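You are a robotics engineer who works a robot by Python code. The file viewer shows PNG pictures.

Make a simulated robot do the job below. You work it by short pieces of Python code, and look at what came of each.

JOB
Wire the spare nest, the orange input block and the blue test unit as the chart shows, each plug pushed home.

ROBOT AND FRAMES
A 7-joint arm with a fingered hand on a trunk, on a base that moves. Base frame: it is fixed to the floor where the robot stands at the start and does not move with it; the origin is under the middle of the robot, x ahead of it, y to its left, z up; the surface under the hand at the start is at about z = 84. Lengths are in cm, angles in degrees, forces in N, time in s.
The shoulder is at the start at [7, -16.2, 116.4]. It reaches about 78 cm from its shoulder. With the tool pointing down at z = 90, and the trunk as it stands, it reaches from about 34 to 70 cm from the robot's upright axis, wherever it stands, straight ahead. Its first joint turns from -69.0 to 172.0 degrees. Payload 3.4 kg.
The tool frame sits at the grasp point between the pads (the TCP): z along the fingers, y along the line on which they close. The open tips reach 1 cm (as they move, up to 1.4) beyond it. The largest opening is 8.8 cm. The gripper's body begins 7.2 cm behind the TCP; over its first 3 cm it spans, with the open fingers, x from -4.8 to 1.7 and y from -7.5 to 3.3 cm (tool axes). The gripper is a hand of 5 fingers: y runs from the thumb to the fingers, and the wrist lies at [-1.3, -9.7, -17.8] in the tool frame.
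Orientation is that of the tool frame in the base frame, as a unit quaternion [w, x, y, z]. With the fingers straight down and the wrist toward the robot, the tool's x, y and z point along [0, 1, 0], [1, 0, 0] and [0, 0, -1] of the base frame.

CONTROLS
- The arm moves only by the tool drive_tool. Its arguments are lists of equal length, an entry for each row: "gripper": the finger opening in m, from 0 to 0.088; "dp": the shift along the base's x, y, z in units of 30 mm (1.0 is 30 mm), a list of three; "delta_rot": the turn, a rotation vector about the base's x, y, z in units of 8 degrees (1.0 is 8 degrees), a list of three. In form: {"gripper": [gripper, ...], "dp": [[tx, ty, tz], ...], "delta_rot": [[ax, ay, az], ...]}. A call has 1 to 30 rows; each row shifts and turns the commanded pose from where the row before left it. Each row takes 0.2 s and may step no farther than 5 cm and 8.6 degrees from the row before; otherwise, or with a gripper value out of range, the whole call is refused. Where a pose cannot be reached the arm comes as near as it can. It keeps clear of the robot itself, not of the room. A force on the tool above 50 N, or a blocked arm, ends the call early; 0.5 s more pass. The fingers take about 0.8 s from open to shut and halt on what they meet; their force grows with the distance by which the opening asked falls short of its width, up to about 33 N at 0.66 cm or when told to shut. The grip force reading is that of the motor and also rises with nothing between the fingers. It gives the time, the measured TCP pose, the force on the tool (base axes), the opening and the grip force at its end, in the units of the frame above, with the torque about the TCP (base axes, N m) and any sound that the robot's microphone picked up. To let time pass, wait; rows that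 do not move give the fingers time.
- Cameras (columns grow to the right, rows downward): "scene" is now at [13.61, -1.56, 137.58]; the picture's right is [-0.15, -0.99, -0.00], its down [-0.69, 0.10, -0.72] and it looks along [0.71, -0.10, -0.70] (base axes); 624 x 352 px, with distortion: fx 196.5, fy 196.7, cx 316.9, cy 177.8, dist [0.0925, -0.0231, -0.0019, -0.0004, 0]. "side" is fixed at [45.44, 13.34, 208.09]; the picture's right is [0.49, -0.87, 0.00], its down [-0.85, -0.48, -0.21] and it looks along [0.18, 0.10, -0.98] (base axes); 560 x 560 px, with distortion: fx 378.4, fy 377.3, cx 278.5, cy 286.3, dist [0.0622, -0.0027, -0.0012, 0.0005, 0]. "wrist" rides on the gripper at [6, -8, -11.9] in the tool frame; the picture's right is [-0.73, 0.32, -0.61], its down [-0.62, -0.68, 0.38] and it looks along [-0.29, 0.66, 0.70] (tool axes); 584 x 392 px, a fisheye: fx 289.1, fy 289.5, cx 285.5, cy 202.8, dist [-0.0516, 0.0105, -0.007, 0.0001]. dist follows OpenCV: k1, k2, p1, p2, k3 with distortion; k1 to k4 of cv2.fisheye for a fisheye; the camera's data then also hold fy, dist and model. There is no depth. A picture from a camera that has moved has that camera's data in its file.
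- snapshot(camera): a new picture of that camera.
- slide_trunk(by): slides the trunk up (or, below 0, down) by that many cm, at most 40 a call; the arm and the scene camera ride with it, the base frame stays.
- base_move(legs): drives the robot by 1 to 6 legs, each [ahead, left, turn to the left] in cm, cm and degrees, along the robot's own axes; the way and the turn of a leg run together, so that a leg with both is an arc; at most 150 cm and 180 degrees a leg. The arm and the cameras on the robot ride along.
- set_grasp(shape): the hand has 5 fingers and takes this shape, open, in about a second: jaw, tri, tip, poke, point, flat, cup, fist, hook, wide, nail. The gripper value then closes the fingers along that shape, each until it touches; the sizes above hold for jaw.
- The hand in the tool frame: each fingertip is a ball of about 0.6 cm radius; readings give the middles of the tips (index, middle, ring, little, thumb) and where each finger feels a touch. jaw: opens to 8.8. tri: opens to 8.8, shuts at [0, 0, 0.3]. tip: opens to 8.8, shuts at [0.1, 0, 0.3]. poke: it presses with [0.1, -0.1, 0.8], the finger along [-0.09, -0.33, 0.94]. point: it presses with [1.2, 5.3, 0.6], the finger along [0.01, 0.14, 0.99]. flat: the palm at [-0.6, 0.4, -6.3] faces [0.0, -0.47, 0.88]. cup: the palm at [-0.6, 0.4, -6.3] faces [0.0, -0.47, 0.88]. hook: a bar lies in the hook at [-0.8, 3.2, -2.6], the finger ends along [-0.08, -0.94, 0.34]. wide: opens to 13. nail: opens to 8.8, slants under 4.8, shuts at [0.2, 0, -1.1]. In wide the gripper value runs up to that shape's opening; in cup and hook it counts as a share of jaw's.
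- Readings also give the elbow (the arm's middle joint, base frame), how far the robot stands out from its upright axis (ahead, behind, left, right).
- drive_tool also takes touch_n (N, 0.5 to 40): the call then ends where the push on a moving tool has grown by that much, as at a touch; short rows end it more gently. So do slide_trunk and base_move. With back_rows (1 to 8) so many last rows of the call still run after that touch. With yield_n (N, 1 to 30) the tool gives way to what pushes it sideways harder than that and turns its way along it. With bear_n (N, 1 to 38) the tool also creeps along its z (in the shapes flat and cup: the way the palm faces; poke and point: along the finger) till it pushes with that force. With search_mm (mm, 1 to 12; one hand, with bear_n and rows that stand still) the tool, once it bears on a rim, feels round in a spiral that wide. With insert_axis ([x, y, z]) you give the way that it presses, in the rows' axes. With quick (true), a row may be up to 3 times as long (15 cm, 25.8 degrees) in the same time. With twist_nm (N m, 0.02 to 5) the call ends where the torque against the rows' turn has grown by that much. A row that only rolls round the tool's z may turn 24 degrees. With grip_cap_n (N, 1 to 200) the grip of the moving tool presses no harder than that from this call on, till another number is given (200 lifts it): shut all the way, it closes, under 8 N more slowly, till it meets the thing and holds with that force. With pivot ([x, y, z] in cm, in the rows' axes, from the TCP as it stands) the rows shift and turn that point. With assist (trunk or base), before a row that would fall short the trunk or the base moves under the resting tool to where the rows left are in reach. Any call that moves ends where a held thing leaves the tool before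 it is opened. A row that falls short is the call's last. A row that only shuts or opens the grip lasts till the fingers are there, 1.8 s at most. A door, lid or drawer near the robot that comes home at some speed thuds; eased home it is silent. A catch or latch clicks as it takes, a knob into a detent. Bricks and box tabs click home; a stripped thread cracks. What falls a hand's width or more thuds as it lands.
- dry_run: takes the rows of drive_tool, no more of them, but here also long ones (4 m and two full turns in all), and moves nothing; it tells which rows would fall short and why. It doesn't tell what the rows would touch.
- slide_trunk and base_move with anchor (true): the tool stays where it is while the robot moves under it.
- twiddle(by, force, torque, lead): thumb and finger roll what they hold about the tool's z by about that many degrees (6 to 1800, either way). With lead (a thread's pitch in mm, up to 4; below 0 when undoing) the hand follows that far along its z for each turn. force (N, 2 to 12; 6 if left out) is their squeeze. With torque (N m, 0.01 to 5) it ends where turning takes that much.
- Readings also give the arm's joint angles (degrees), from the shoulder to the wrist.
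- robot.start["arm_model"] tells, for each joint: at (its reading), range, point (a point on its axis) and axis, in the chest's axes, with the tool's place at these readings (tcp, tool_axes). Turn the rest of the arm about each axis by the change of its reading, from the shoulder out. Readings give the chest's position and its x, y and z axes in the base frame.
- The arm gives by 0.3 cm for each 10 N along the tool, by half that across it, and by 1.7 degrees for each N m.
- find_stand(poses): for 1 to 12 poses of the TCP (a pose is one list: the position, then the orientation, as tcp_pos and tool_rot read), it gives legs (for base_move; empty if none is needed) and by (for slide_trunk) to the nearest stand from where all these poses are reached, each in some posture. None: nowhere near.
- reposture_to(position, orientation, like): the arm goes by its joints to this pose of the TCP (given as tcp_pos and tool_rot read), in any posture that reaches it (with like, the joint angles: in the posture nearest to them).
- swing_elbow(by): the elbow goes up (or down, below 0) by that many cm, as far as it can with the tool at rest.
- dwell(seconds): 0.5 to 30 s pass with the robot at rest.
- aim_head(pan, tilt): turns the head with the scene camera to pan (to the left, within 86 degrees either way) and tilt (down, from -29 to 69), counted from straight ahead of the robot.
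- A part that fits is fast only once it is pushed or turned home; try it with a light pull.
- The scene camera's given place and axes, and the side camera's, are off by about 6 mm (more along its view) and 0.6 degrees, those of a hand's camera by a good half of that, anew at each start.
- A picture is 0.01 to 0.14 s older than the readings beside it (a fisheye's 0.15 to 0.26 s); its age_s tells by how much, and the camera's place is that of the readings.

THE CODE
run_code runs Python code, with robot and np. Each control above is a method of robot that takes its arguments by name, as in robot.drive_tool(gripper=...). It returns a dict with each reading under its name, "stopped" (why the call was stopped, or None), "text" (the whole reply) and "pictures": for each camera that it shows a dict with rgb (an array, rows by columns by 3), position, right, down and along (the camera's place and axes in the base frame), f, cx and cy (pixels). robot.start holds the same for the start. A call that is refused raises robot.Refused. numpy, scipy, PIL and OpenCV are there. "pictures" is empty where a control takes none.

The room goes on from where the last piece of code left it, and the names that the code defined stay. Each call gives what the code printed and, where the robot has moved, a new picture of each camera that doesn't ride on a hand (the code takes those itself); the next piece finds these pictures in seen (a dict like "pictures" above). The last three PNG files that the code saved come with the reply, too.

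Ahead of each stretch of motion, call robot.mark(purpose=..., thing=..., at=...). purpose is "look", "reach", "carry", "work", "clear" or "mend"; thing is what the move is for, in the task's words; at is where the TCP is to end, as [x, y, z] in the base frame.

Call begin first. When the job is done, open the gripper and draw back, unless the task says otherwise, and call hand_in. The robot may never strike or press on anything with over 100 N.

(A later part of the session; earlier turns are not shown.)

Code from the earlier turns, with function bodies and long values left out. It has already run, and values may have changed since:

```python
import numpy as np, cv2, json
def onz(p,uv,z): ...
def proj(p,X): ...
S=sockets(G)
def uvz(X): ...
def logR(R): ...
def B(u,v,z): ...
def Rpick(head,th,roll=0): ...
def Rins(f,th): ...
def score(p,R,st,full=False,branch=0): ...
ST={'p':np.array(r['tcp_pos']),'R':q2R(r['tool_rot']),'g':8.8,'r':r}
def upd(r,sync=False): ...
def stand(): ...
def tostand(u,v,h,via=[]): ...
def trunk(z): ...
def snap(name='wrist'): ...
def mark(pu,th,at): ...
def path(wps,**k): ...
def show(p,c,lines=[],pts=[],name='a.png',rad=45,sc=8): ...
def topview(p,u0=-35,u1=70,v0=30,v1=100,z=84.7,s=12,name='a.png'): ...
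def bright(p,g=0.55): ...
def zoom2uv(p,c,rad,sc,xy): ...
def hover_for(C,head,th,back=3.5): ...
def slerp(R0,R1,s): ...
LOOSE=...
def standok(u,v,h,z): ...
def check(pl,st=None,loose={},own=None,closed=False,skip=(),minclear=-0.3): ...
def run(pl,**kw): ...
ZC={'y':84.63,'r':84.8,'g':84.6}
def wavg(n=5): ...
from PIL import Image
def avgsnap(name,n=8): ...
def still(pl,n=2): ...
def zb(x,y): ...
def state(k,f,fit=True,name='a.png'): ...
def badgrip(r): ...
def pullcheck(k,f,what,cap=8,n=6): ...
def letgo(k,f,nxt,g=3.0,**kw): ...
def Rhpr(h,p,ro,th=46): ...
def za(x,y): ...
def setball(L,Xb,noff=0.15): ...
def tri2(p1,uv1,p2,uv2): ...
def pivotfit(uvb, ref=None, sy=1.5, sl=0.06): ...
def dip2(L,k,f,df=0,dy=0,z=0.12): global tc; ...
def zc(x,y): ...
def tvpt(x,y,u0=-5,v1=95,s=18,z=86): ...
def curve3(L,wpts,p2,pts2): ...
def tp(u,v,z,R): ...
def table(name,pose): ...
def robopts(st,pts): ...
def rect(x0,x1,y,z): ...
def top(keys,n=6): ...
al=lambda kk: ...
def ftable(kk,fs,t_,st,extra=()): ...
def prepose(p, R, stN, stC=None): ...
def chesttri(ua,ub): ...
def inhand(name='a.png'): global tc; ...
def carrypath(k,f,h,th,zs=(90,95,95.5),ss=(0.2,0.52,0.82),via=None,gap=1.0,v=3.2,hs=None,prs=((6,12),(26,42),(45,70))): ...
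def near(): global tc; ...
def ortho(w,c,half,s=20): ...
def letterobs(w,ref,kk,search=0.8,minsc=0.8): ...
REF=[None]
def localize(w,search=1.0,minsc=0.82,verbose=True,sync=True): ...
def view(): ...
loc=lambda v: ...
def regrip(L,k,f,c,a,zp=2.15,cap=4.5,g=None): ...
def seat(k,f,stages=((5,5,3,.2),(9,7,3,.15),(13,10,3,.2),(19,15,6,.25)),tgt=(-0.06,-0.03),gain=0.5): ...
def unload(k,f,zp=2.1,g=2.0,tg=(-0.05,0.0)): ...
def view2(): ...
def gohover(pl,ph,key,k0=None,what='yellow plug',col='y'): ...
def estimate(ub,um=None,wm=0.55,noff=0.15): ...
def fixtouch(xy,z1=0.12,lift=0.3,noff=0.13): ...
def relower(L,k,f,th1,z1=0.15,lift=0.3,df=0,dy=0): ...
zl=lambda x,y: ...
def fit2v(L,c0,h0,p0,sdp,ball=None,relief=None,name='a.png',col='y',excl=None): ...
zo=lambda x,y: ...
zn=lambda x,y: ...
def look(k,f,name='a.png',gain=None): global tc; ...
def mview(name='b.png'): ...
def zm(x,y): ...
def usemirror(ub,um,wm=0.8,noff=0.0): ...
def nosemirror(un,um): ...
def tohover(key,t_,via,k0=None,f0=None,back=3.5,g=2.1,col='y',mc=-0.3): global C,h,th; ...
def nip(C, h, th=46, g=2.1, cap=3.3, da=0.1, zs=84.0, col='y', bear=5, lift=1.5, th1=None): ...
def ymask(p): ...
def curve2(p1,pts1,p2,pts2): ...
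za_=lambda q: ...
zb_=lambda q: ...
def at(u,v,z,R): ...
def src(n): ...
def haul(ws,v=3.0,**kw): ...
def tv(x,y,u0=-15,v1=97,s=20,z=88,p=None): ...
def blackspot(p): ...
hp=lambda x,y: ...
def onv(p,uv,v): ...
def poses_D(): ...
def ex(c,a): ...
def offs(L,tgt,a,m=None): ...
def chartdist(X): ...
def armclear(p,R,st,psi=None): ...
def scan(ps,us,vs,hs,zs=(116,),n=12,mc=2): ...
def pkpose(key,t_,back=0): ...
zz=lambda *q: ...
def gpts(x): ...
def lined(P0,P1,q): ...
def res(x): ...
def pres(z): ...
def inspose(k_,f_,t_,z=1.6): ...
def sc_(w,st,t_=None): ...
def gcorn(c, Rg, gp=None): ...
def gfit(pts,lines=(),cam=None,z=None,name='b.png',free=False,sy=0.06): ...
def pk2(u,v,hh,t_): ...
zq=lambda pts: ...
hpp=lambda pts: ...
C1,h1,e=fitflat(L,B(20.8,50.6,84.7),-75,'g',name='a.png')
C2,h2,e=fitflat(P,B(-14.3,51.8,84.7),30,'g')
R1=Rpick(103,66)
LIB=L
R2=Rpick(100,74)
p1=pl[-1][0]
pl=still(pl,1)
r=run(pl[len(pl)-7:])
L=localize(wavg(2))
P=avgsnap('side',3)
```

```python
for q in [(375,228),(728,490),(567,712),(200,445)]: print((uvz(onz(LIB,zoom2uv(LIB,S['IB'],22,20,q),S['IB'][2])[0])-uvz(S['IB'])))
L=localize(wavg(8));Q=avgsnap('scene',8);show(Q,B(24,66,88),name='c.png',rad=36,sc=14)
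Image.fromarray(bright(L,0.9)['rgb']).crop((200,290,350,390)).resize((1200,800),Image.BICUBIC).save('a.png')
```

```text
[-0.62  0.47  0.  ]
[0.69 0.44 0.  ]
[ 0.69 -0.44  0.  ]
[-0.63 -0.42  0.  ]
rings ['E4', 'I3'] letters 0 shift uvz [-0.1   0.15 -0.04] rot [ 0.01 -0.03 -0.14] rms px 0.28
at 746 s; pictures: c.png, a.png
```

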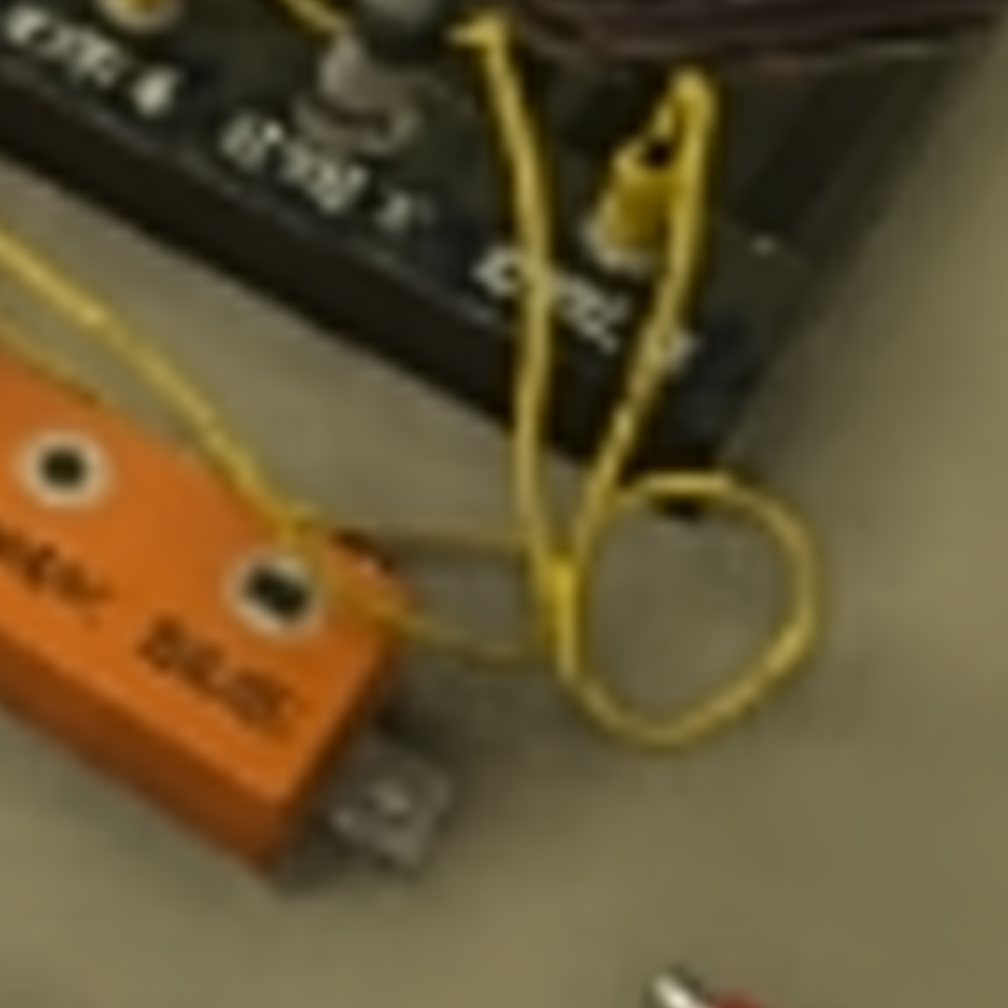

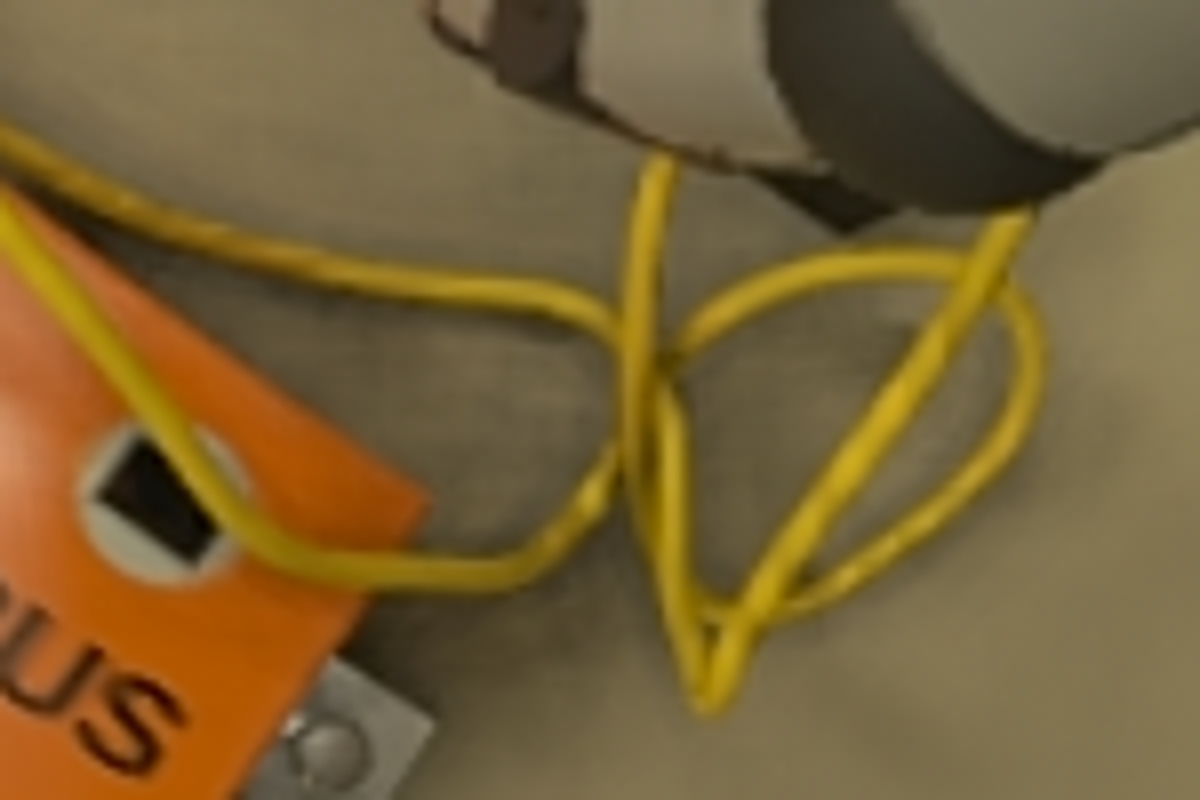

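```python
S['IB']=S['IB']+B(0.03,0.01,0)
zq=lambda pts:[zoom2uv(Q,B(24,66,88),36,14,q) for q in pts]
cr=lambda pts:np.array(pts)/8+[200,290]-0.44
print(curve2(L,cr([(690,335),(780,285),(870,262),(960,270),(1020,320),(1032,390),(980,480),(880,555),(780,610)]),Q,zq([(570,570),(610,500),(660,485),(730,485),(785,525),(808,590),(785,660),(730,715),(665,742),(600,715),(565,660)])))
print('B I8 leg');print(curve2(L,cr([(20,230),(120,380),(230,510),(320,565),(420,575),(520,570),(590,500)]),Q,zq([(100,320),(200,420),(280,520),(340,580),(420,630),(490,660),(540,650),(560,600)])))
print('C');print(curve2(L,cr([(200,235),(400,280),(560,300),(670,420),(705,700),(760,600),(880,420),(1010,220)]),Q,zq([(200,440),(330,530),(420,540),(520,550),(560,600),(570,660),(580,560),(610,460),(660,350),(690,200)])))
```

```text
[[25.1 68.  85.3  0.1]
 [25.4 68.7 86.8  0. ]
 [26.2 69.6 86.9  0.1]
 [27.2 70.  87.3  0. ]
 [28.4 70.  87.   0. ]
 [27.7 67.9 90.   0.1]
 [26.9 66.  91.6  0. ]
 [26.1 64.5 92.1  0. ]
 [26.  63.9 90.9  0.1]]
B I8 leg
[[17.7 62.8 90.4  0.1]
 [19.3 62.3 90.2  0.1]
 [21.  61.9 89.5  0. ]
 [22.2 62.2 88.6  0.1]
 [23.5 63.  87.2  0.1]
 [24.7 64.  85.9  0.1]
 [25.3 65.6 84.6  0. ]]
C
[[19.4 65.3 85.4  0.1]
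 [21.8 66.7 84.4  0.1]
 [23.7 67.7 84.4  0. ]
 [25.6 67.  84.9  0.1]
 [26.6 63.1 88.7  0.1]
 [26.  64.1 90.   0.1]
 [25.6 66.  91.6  0.1]
 [25.4 68.1 92.7  0.1]]
at 746 s; pictures: none, as the robot has not moved
```

```python
PS=avgsnap('side');PC=avgsnap('scene');PW=wavg() if 'wavg' in globals() else snap('wrist')
topview(PS,u0=-5,u1=50,v0=40,v1=85,z=87,s=20,name='a.png')
Image.fromarray(cv2.resize(PC['rgb'],None,fx=2,fy=2,interpolation=cv2.INTER_CUBIC)).save('b.png')
Image.fromarray(cv2.resize(bright(PW)['rgb'] if isinstance(bright(PW),dict) else bright(PW),None,fx=2,fy=2,interpolation=cv2.INTER_CUBIC)).save('c.png')
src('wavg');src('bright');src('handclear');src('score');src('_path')
```

```text
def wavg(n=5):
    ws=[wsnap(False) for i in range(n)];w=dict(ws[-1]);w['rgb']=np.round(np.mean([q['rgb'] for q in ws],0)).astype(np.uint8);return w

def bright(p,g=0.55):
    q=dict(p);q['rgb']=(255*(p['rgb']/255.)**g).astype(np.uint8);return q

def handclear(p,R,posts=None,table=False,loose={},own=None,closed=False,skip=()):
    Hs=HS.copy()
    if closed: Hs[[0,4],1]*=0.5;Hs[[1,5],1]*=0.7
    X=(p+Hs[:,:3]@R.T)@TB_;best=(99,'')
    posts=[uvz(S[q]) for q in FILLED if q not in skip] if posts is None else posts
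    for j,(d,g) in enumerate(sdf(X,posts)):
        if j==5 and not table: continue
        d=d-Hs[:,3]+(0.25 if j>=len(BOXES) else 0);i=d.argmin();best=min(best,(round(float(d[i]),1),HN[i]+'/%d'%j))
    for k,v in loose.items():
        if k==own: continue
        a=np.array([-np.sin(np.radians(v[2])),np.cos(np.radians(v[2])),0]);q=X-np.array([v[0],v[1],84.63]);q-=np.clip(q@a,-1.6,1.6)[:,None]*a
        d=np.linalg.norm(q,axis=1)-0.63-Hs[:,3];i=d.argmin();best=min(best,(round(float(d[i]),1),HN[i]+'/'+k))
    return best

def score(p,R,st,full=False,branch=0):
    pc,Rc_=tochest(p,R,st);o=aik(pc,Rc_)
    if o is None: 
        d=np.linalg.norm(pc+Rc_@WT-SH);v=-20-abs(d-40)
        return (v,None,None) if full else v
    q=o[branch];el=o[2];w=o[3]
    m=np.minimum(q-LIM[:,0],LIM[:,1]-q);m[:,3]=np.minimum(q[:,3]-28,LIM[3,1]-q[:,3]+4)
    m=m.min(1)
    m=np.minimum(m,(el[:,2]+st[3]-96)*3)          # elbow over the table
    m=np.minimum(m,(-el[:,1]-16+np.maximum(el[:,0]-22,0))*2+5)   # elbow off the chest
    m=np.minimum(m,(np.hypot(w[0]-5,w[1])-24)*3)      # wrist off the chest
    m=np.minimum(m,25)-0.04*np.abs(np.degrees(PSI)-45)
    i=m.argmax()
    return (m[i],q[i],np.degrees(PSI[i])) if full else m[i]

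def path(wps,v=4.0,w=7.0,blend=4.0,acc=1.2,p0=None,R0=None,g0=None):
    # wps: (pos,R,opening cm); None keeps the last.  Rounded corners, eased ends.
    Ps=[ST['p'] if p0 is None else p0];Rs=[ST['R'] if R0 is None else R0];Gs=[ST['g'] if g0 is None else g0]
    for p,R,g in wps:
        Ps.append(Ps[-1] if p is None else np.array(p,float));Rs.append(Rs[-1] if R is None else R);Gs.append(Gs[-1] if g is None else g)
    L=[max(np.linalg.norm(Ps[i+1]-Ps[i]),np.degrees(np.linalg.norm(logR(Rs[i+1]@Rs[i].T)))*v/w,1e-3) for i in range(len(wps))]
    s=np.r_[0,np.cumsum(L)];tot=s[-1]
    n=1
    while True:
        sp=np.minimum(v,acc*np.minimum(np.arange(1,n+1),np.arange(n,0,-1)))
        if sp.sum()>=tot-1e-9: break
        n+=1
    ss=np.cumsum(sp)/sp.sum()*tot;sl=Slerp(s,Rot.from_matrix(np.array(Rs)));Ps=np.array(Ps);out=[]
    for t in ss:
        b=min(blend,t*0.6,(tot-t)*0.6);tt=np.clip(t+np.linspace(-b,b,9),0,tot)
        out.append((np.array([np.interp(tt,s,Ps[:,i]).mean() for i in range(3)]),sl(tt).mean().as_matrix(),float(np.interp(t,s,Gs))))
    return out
at 746 s; pictures: a.png, b.png, c.png
```

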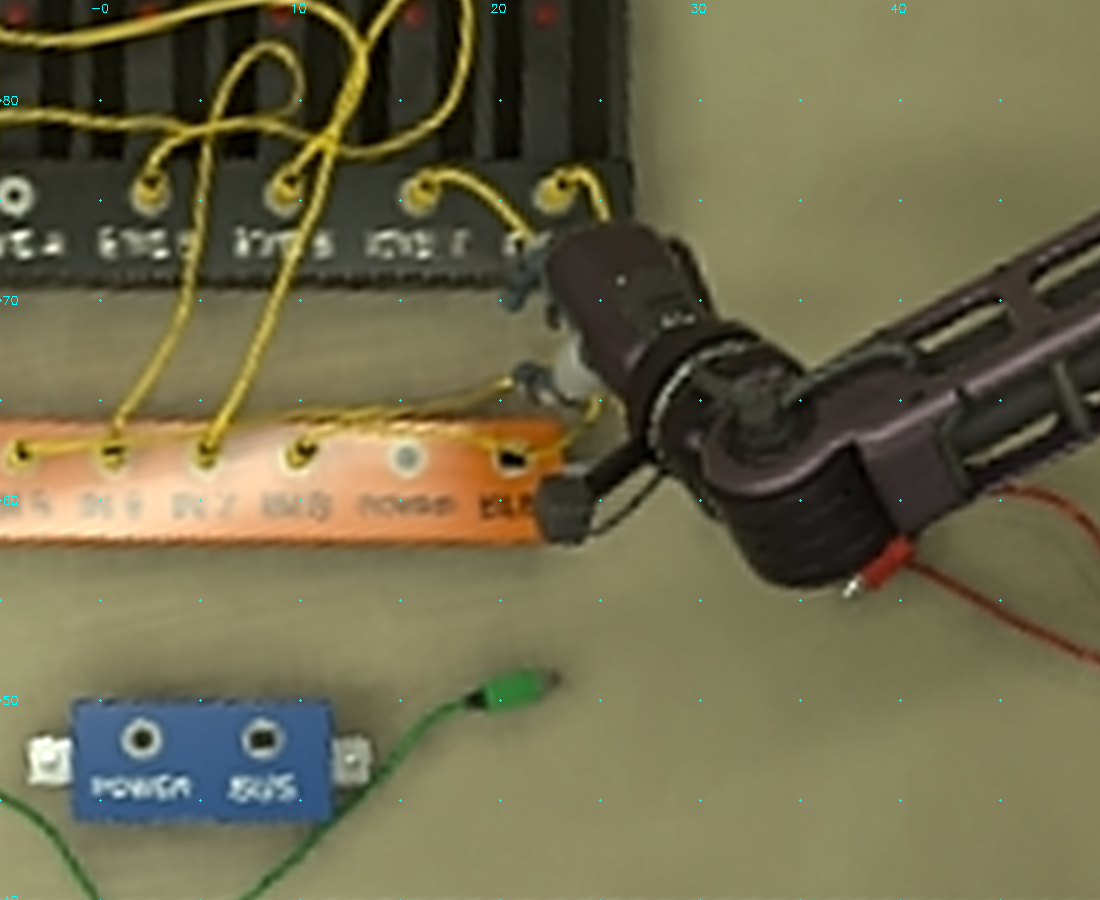

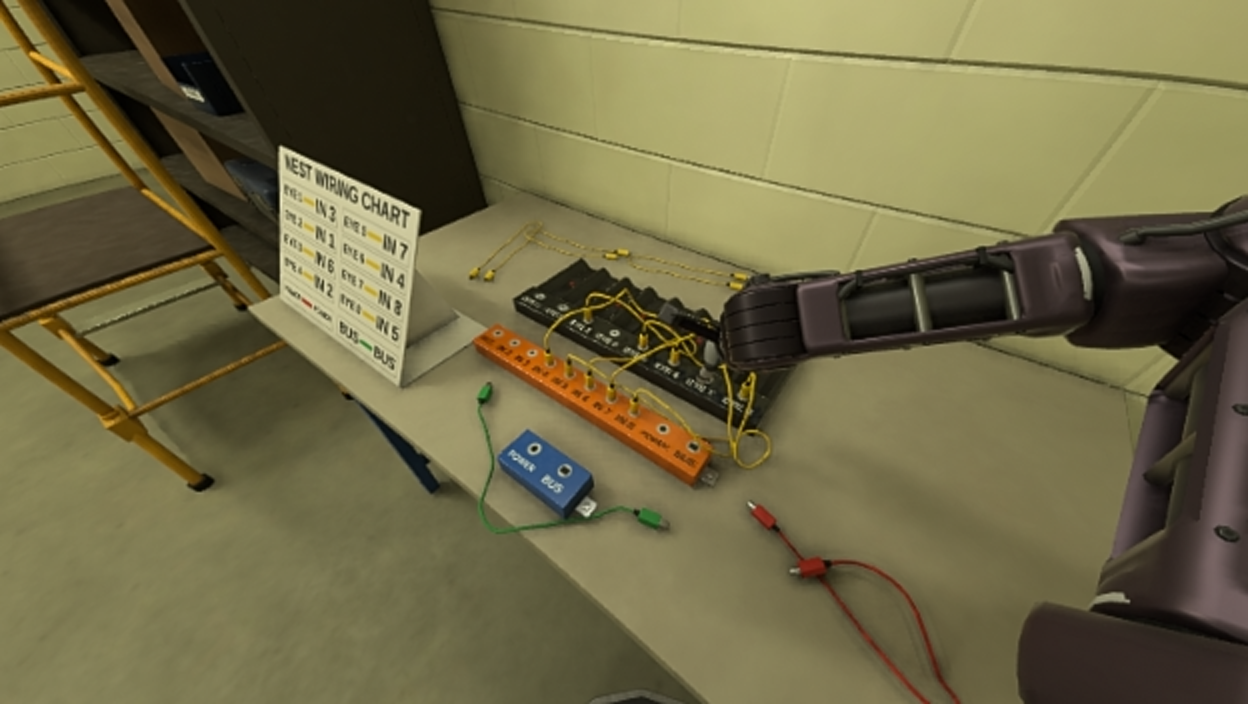

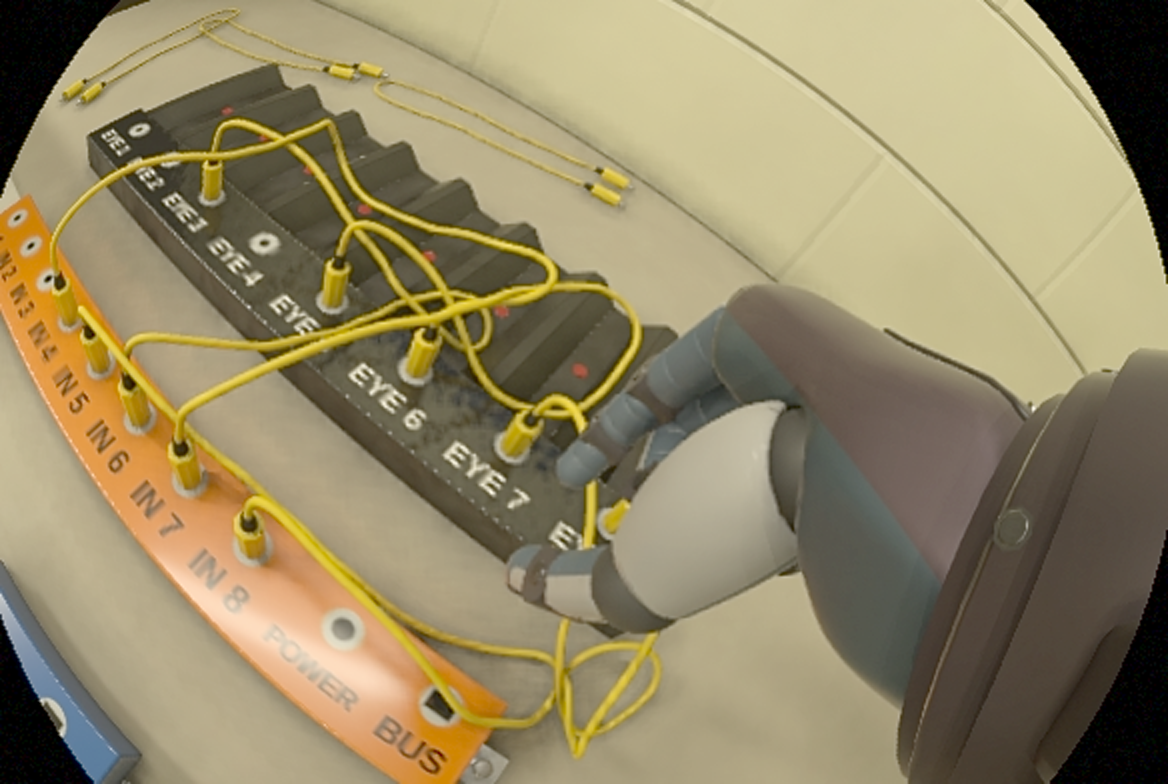

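```python
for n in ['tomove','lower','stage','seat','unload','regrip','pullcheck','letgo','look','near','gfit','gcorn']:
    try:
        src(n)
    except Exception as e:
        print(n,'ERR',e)
Image.fromarray(cv2.resize(PS['rgb'],None,fx=2,fy=2,interpolation=cv2.INTER_CUBIC)).save('a.png')
```

```text
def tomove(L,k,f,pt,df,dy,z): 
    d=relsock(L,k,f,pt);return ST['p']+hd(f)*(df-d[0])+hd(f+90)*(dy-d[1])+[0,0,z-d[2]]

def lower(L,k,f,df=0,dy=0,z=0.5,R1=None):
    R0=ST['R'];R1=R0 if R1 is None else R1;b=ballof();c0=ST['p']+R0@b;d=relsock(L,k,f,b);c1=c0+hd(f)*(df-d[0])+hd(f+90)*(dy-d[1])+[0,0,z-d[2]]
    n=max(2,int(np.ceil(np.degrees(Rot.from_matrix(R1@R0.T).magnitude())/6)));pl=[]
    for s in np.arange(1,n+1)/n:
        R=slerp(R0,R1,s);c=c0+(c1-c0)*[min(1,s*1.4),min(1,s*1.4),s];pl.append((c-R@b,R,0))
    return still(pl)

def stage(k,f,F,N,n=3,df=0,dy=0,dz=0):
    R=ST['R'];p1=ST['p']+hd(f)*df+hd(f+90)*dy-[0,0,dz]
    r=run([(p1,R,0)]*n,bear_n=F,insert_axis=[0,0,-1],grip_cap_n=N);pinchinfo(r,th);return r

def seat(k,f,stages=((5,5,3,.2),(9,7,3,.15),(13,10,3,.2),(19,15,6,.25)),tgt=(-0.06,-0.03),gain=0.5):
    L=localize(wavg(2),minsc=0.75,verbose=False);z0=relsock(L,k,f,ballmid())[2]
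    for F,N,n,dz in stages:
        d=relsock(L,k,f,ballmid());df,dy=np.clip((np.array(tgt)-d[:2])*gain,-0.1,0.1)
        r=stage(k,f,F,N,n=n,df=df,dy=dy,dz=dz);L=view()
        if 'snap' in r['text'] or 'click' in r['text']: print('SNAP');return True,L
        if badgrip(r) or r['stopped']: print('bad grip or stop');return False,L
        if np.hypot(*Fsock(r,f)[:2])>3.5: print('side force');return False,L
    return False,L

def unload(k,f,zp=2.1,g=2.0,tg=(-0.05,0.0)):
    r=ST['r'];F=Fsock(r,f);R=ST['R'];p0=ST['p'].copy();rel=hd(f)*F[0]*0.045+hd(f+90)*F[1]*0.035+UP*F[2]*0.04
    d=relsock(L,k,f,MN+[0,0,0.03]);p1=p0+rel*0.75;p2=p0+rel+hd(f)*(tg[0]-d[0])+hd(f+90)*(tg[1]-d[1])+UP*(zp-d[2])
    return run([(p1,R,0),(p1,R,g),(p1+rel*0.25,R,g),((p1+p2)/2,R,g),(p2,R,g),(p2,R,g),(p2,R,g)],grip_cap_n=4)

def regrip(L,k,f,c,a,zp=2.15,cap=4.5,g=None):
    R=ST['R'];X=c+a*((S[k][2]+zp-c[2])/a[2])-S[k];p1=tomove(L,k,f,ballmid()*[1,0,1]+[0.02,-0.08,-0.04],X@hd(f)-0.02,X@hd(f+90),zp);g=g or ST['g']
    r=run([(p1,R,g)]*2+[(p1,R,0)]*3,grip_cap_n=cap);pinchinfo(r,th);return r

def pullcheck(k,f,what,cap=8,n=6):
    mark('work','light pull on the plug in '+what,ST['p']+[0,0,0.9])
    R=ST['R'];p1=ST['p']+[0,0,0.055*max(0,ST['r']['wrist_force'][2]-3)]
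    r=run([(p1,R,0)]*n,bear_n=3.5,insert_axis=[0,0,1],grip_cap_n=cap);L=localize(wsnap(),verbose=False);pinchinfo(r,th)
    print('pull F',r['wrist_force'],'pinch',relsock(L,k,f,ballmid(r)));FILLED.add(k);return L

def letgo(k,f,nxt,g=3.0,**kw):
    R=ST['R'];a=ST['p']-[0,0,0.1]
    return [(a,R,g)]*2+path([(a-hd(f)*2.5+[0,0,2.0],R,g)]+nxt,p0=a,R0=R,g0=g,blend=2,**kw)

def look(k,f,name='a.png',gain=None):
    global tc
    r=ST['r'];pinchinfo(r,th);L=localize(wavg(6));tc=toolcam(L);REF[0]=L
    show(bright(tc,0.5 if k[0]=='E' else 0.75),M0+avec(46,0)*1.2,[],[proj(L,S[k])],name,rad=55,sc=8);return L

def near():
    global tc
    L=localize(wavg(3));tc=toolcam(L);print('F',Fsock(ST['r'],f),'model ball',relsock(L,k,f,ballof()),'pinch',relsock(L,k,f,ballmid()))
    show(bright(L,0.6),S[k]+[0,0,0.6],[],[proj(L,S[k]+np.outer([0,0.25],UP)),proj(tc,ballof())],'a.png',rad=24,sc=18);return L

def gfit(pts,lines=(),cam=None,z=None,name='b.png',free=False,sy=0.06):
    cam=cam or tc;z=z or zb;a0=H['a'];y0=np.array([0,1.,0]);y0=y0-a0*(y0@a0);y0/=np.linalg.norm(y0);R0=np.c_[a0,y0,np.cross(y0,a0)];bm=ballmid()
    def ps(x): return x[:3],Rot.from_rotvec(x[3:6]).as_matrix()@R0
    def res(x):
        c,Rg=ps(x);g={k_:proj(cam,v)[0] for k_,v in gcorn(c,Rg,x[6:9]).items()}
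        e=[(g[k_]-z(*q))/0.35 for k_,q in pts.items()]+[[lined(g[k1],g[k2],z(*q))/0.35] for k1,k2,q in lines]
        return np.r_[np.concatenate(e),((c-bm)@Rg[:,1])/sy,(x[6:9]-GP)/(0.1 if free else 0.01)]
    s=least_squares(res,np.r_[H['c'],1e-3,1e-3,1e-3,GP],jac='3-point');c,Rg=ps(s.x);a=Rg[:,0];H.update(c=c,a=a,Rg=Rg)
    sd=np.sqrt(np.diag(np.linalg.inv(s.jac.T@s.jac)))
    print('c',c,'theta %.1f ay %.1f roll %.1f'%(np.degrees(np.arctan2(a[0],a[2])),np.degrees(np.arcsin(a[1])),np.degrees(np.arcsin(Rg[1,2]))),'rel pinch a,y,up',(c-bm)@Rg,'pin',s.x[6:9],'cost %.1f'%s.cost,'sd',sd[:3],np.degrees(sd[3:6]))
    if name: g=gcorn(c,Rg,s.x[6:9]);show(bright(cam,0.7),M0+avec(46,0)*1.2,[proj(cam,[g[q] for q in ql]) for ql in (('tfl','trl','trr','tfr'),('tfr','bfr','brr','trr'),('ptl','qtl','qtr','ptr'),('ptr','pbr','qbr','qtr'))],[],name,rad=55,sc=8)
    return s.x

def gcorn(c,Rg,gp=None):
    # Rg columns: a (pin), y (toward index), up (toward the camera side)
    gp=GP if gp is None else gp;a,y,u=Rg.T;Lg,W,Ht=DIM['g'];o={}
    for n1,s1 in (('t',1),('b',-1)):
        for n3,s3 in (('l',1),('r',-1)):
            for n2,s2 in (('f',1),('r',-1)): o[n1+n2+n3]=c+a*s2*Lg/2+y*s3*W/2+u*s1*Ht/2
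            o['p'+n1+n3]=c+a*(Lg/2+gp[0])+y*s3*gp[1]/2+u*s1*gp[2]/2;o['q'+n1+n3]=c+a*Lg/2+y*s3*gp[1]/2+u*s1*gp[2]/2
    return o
at 746 s; pictures: a.png
```

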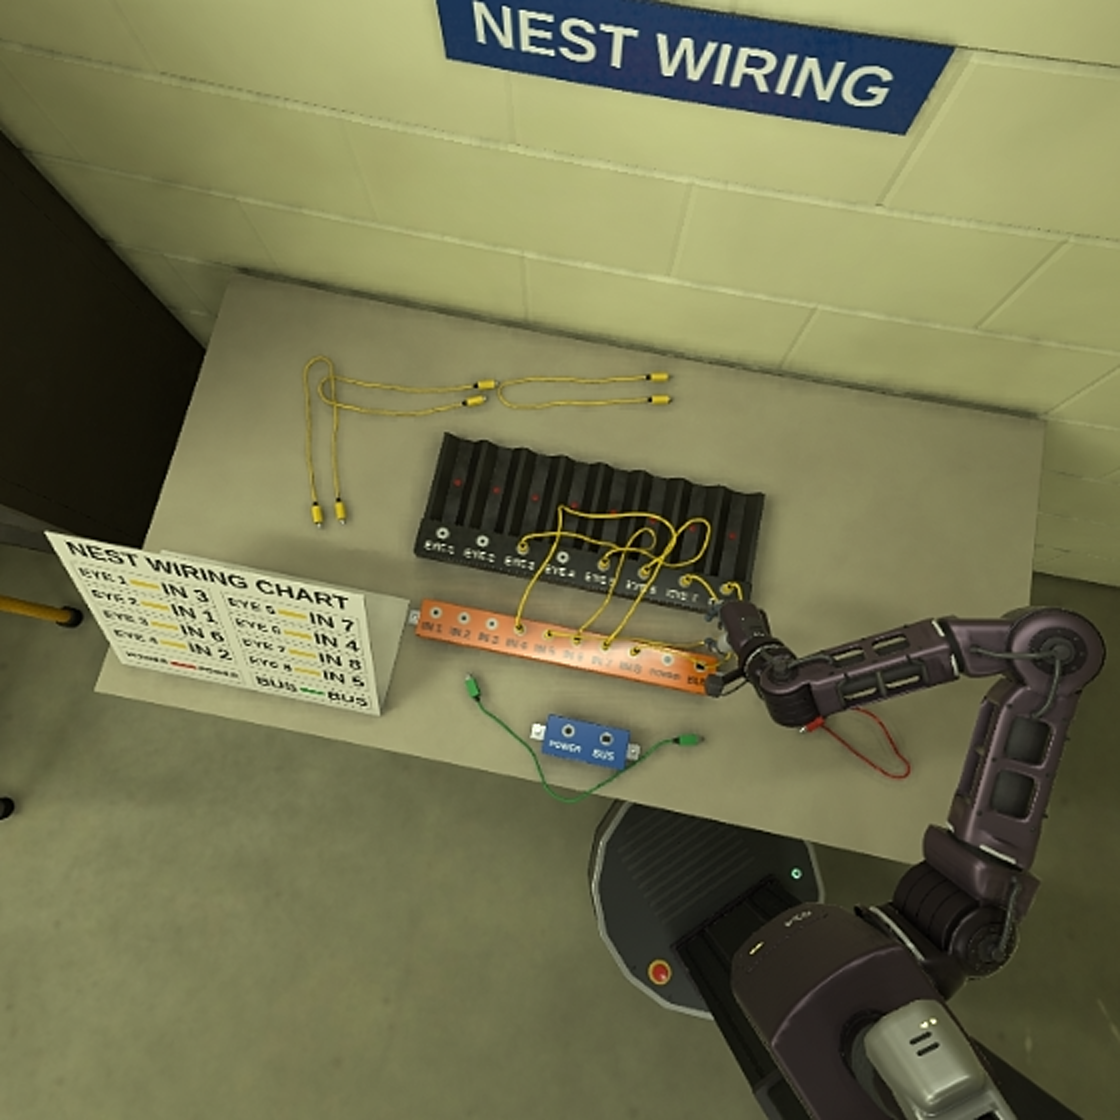

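```python
th=46
for ro in (90,-90):
    R=Rhpr(0,90,ro,46);print(ro,[round(np.degrees(np.linalg.norm(logR(R@Rins(ff,46).T)))) for ff in (90,-90)])
st=stand();print(np.round(st,1))
for t_ in (46,55,65):
    print(t_,'G2',round(score(*pkpose('G2',t_),st)),'TB',[round(score(*inspose('TB',ff,t_),st)) for ff in (80,90,100)],'IB',round(score(*inspose('IB',90,t_),st)))
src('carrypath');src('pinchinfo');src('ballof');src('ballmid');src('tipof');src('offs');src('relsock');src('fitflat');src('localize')
```

```text
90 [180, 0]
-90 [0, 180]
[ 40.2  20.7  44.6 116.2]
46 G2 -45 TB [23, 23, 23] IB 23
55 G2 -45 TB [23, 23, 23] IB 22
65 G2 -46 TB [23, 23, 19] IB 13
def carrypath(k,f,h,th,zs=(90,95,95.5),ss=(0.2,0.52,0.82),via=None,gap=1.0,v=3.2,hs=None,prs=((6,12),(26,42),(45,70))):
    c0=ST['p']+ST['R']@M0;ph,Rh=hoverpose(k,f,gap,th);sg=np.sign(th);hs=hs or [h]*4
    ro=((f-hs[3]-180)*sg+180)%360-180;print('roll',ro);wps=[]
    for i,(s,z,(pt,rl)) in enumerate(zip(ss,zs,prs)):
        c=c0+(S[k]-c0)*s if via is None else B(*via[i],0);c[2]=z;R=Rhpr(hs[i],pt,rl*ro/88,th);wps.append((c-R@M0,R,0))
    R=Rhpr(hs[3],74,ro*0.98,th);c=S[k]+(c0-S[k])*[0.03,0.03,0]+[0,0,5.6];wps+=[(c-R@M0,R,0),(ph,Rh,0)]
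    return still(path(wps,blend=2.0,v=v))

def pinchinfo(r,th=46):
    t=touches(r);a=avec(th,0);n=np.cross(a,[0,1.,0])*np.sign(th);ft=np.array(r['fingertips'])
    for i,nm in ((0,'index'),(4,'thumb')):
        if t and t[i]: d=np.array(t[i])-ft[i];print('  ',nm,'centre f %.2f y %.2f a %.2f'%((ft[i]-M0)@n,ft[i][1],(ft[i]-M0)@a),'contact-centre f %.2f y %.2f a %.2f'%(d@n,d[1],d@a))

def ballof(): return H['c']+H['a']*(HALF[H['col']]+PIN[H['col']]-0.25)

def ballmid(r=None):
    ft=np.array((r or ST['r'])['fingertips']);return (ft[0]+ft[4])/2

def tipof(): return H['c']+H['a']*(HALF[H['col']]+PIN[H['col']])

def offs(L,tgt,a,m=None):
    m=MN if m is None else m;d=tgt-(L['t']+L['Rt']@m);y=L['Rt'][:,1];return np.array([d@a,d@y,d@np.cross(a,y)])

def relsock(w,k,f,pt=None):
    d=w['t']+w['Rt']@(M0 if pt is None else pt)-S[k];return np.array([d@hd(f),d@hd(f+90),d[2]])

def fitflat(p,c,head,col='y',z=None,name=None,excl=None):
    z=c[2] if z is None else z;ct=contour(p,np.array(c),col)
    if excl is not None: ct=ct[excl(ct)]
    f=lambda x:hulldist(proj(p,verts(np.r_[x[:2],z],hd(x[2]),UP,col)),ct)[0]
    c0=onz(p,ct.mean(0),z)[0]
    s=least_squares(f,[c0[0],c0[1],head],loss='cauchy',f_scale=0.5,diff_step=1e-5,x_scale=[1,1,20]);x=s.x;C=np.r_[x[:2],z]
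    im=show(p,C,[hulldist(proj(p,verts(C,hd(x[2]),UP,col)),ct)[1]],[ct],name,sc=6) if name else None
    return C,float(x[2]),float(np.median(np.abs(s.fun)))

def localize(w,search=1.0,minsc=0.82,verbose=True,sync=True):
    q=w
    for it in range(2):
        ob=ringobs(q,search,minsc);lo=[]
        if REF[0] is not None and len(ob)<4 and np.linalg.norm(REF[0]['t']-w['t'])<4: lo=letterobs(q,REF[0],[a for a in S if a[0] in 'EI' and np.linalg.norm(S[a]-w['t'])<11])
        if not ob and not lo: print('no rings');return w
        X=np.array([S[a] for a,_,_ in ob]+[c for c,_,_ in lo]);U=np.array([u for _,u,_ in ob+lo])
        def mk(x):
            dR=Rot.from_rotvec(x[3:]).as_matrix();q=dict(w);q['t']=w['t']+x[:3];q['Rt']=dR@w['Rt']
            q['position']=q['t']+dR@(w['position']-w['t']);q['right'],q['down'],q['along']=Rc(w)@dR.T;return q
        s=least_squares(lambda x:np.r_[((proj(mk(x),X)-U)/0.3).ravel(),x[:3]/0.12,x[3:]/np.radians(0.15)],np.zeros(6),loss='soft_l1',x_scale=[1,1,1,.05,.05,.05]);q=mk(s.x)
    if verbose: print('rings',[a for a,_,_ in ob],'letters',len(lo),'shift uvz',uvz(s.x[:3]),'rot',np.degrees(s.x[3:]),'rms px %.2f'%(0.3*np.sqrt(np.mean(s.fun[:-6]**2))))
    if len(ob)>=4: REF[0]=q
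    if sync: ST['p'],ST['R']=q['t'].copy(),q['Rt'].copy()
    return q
at 746 s; pictures: none, as the robot has not moved
```

```python
def hp(u,v,z,h_,p_,r_,t_=46): q=at(u,v,z,Rhpr(h_,p_,r_,t_));return q[0],q[1]
print('G2->TB f=90')
ps=[pkpose('G2',46),hp(-9,51,91,20,10,-45),hp(0,50,95,5,35,-85),inspose('TB',90,46)]
scan(ps,range(-10,31,8),range(-14,23,8),(15,30,45,60,75),(116,124),n=8)
print('G2->TB f=-90')
ps2=[pkpose('G2',46),hp(-9,51,93,20,10,45),hp(0,50,99,5,45,85),inspose('TB',-90,46)]
scan(ps2,range(-40,1,8),range(-22,23,8),(15,30,45,60,75),(116,128),n=8)
print('G1->IB f=-90')
ps3=[pkpose('G1',46),hp(20.5,53,92,-45,15,30),hp(20.5,58,97,-15,50,70),inspose('IB',-90,46)]
scan(ps3,range(-40,1,8),range(-14,23,8),(0,15,30,45,60),(116,128),n=8)
```

```text
G2->TB f=90
(6, (30, 2, 75, 124), 13.2, [6, 16, 24, 13])
(4, (30, -6, 60, 116), 13.2, [4, 14, 24, 7])
(1, (30, -6, 75, 124), 13.2, [7, 20, 24, 1])
(0, (30, -6, 75, 116), 13.2, [0, 12, 18, 5])
(-1, (30, 2, 60, 124), 13.2, [-1, 16, 24, 17])
(-1, (22, -6, 60, 124), 13.2, [8, 22, 24, -1])
(-1, (22, -6, 45, 116), 13.2, [-1, 15, 23, 3])
(-1, (14, -6, 60, 124), 13.2, [1, 20, 14, -1])
G2->TB f=-90
(25, (-40, -6, 45, 128), 12.2, [25, 25, 25, 25])
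(25, (-40, -14, 45, 128), 12.2, [25, 25, 25, 25])
(23, (-32, -14, 75, 128), 12.2, [25, 25, 23, 24])
(23, (-32, -14, 60, 128), 12.2, [25, 23, 25, 25])
(23, (-40, -14, 30, 128), 12.2, [25, 23, 25, 25])
(23, (-40, -14, 15, 128), 12.2, [25, 23, 25, 25])
(22, (-40, 2, 30, 128), 12.2, [25, 22, 25, 25])
(22, (-40, -6, 30, 128), 12.2, [25, 22, 25, 25])
G1->IB f=-90
(16, (-40, 18, 45, 128), 8.8, [18, 16, 24, 24])
(13, (-32, 10, 60, 128), 12.5, [13, 15, 24, 24])
(11, (-32, 18, 60, 128), 9.1, [12, 11, 12, 22])
(11, (-40, 18, 30, 128), 13.3, [19, 11, 25, 25])
(10, (-32, 10, 45, 128), 13.8, [17, 10, 25, 25])
(9, (-32, 10, 30, 128), 13.2, [12, 9, 21, 25])
(9, (-40, 18, 15, 128), 13.8, [13, 9, 25, 25])
(9, (-40, 18, 0, 128), 10.5, [9, 11, 25, 25])
at 746 s; pictures: none, as the robot has not moved
```

```python
psA=[pkpose('G2',46),hp(-11,51,90,25,8,35),hp(-3,50,97,5,35,75),hp(5,48.5,96,0,65,88),inspose('TB',-90,46)]
psB=[pkpose('G1',46),hp(20.5,52,90,-55,10,20),hp(20.5,56,96,-35,40,50),hp(20.7,59,94,-22,70,66),inspose('IB',-90,46)]
scan(psA+psB,range(-44,-21,4),range(2,19,4),(15,25,35,45,55),(120,128,134),n=14)
```

```text
(13, (-44, 18, 15, 128), 8.8, [17, 13, 15, 17, 25, 15, 16, 17, 24, 25])
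(10, (-36, 10, 35, 128), 12.1, [16, 10, 14, 13, 19, 10, 11, 16, 21, 25])
(10, (-40, 14, 25, 128), 10.4, [16, 10, 14, 16, 22, 12, 15, 15, 22, 25])
(9, (-44, 18, 25, 128), 7.7, [13, 9, 9, 13, 19, 14, 16, 19, 24, 25])
(8, (-36, 10, 25, 128), 12.1, [20, 8, 17, 20, 25, 12, 9, 15, 19, 25])
(8, (-40, 14, 35, 128), 9.3, [11, 9, 8, 9, 16, 14, 16, 18, 24, 25])
(7, (-32, 6, 45, 128), 12.1, [17, 14, 14, 12, 18, 7, 8, 18, 22, 25])
(7, (-40, 14, 15, 128), 10.5, [20, 7, 17, 22, 25, 11, 13, 15, 20, 25])
(7, (-44, 10, 35, 120), 10.9, [12, 10, 11, 14, 14, 7, 7, 12, 21, 19])
(6, (-28, 6, 55, 128), 12.1, [14, 10, 9, 6, 12, 12, 7, 15, 19, 25])
(6, (-36, 10, 45, 128), 11.2, [11, 10, 9, 6, 15, 10, 14, 18, 23, 25])
(6, (-36, 10, 15, 128), 12.1, [18, 6, 14, 22, 25, 9, 7, 17, 19, 25])
(5, (-24, 6, 55, 134), 12.1, [15, 5, 6, 10, 15, 6, 6, 19, 23, 25])
(5, (-32, 10, 45, 128), 11.8, [13, 5, 10, 7, 14, 17, 10, 13, 18, 25])
at 746 s; pictures: none, as the robot has not moved
```

```python
stN=(-37,10,30,128)
print([round(float(score(p,R,stN))) for p,R in psA+psB],standok(*stN))
th=46;h=LOOSE['G2'][2];C=B(*LOOSE['G2'][:2],ZC['g']);ph,Rh=hover_for(C,h,th,3.5)
pHi=ph+B(4,-2,0)+[0,0,15]
stC=list(stand());stC[3]=128
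p1,R1=prepose(pHi,Rh,stN,stC);print(uvz(p1),score(p1,R1,stC),uvz(pHi))
mark('reach','green plug',ph)
trunk(128)
pl=path([(p1,R1,2.3)],v=4.5,w=8)
print([round(float(score(p,R,stand()))) for p,R,_ in pl]);check(pl)
```

```text
[19, 11, 17, 16, 23, 9, 11, 16, 21, 25] True
[ 57.64  63.55 102.36] 1.5651327990195512 [ -9.31  47.1  102.36]
t 748.0 uvz [ 19.16  65.93 111.15] err [0. 0. 0.] [0. 0. 0.] F [0.0, 0.3, -0.5] open 2.02 0.1 q [ 117.   52. -123.  132.   54.  -75.  126.] stop None
[8, 5, 0, -40, -42, -43, -43, -43, -41, -39, 0, 2]
n 12 min score -43.4 clear (19.6, 'itip/17') at row 2
dry: would fall short: row 3, 4, 5, 6, 7, 8, 9, 10, 11, 12 (row 3: joint 4, 6 at its end (1 is at the shoulder); short by 0.5 cm and 1.0 degrees; the last pose is in reach with the trunk moved by 5.0 cm; with assist the robot looks for a place from which the rows are in reach)
Traceback (most recent call last):
  File "code397", line 10, in <module>
    print([round(float(score(p,R,stand()))) for p,R,_ in pl]);check(pl)
                                                              ~~~~~^^^^
  File "code83", line 10, in check
    assert dry(pl) and cl[i][0]>minclear,'path not clear'
           ^^^^^^^^^^^^^^^^^^^^^^^^^^^^^
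AssertionError: path not clear
at 748 s; pictures: scene, side
```

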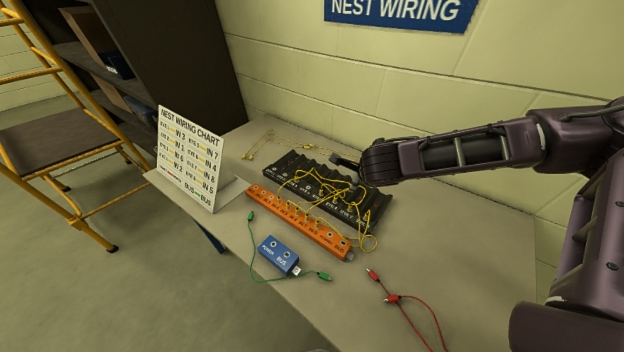

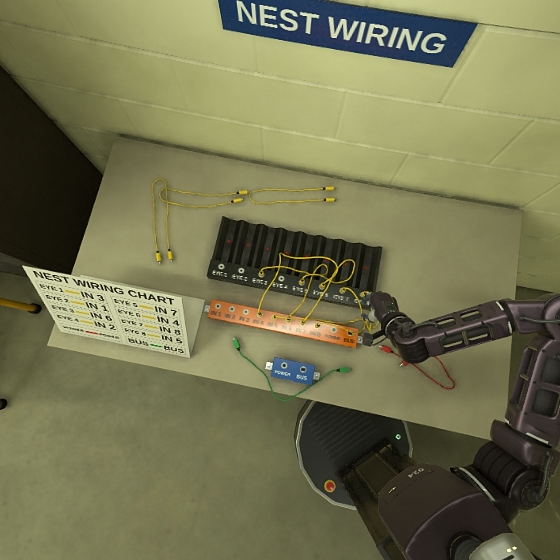

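```python
pHi=ph+B(2,2,0)+[0,0,11.5]
p1,R1=prepose(pHi,Rh,stN);print(uvz(p1),score(p1,R1,stand()),uvz(pHi))
pl=path([(B(36,73,103),slerp(ST['R'],R1,0.55),2.3),(p1,R1,2.3)],v=4.5,w=8,blend=6)
print([round(float(score(p,R,stand()))) for p,R,_ in pl]);check(pl)
run(pl)
tostand(*stN[:3])
r=robot.aim_head(pan=-62,tilt=52);upd(r)
```

```text
[54.69 66.91 98.95] 7.1075081251904635 [-11.31  51.1   98.86]
[9, 5, 3, 2, 2, 4, 4, 4, 4, 5, 6, 7]
n 12 min score 1.8 clear (16.3, 'itip/17') at row 3
dry: would fall short: row 8 (row 8: joint 4 at its end (1 is at the shoulder); short by 1.2 cm and 1.0 degrees; another posture of the arm reaches the last pose; with assist the robot looks for a place from which the rows are in reach)
Traceback (most recent call last):
  File "code398", line 4, in <module>
    print([round(float(score(p,R,stand()))) for p,R,_ in pl]);check(pl)
                                                              ~~~~~^^^^
  File "code83", line 10, in check
    assert dry(pl) and cl[i][0]>minclear,'path not clear'
           ^^^^^^^^^^^^^^^^^^^^^^^^^^^^^
AssertionError: path not clear
at 748 s; pictures: scene, side
```

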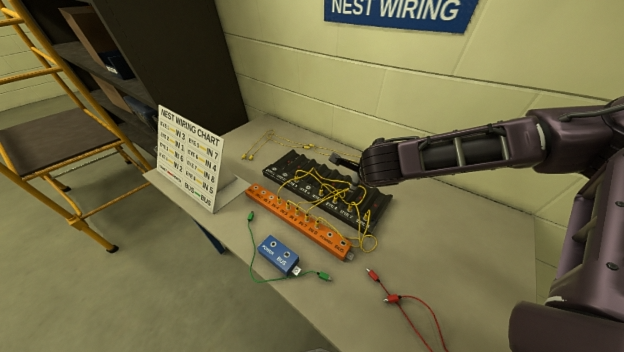

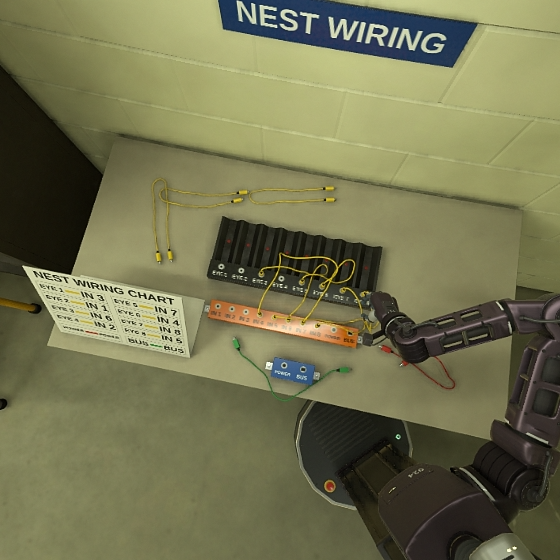

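```python
pHi=ph+B(2,3,0)+[0,0,11.5]
p1,R1=prepose(pHi,Rh,stN)
pl=path([(B(39,78,103),slerp(ST['R'],R1,0.5),2.3),(p1,R1,2.3)],v=4.5,w=8,blend=6)
print([round(float(score(p,R,stand()))) for p,R,_ in pl]);check(pl)
run(pl)
tostand(*stN[:3])
r=robot.aim_head(pan=-62,tilt=52);upd(r)
```

```text
[9, 7, 7, 8, 8, 13, 14, 13, 11, 9, 8, 8, 8]
n 13 min score 6.8 clear (16.7, 'itip/17') at row 3
t 751.7 uvz [54.38 67.91 99.09] err [0.01 0.06 0.14] [-0.03  0.13 -0.12] F [0.5, 0.2, 0.0] open 2.02 0.0 q [  95.  130. -143.  141.  -16.  -58.  158.] stop None
   | joints allow a turn about the tool's z of: [60.0, -30.0]
t 756.1 uvz [-12.    51.38  99.12] err [0. 0. 0.] [0. 0. 0.] F [-0.2, -0.3, -0.1] open 2.02 0.1 q [  95.  130. -143.  141.  -16.  -58.  158.] stop None
stand [-37.8   9.4  29.4 127.9]
at 758 s; pictures: scene, side
```

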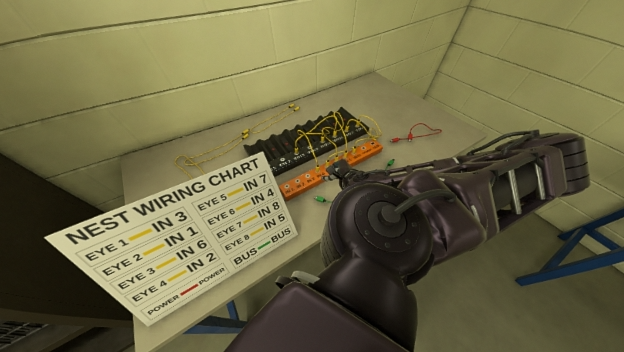

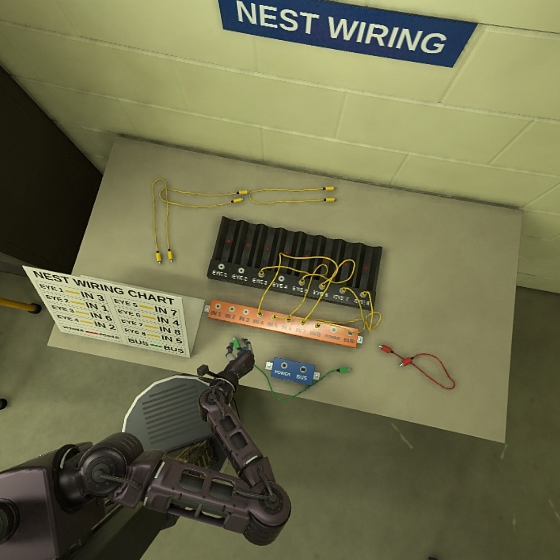

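```python
REF[0]=None
L=localize(wavg(3))
pl,ph=tohover('G2',46,[],g=2.3,col='g')
L,C,h=gohover(pl,ph,'G2',what='green plug',col='g')
Image.fromarray(cv2.resize(L['rgb'],None,fx=2,fy=2,interpolation=cv2.INTER_CUBIC)).save('b.png')
```

```text
rings ['E1', 'E2', 'I1', 'I2', 'I3'] letters 0 shift uvz [-0.12  0.09 -0.06] rot [-0.03  0.05  0.07] rms px 0.07
[8, 11, 15, 15, 15, 15, 15, 15]
n 8 min score 8.4 clear (6.9, 'itip/0') at row 4
dry: would fall short: row 2, 3, 4, 5, 6 (row 2: joint 3, 7 at its end (1 is at the shoulder); short by 1.0 cm and 0.0 degrees; another posture of the arm reaches the last pose; with assist the robot looks for a place from which the rows are in reach)
Traceback (most recent call last):
  File "code400", line 3, in <module>
    pl,ph=tohover('G2',46,[],g=2.3,col='g')
          ~~~~~~~^^^^^^^^^^^^^^^^^^^^^^^^^^
  File "code284", line 8, in tohover
    print([round(float(score(p,R,stand()))) for p,R,_ in pl]);check(pl,loose=LOOSE,skip=(k0,),own=key,minclear=mc);return pl,ph
                                                              ~~~~~^^^^^^^^^^^^^^^^^^^^^^^^^^^^^^^^^^^^^^^^^^^^^^^
  File "code83", line 10, in check
    assert dry(pl) and cl[i][0]>minclear,'path not clear'
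           ^^^^^^^^^^^^^^^^^^^^^^^^^^^^^
AssertionError: path not clear
at 758 s; pictures: scene, side
```

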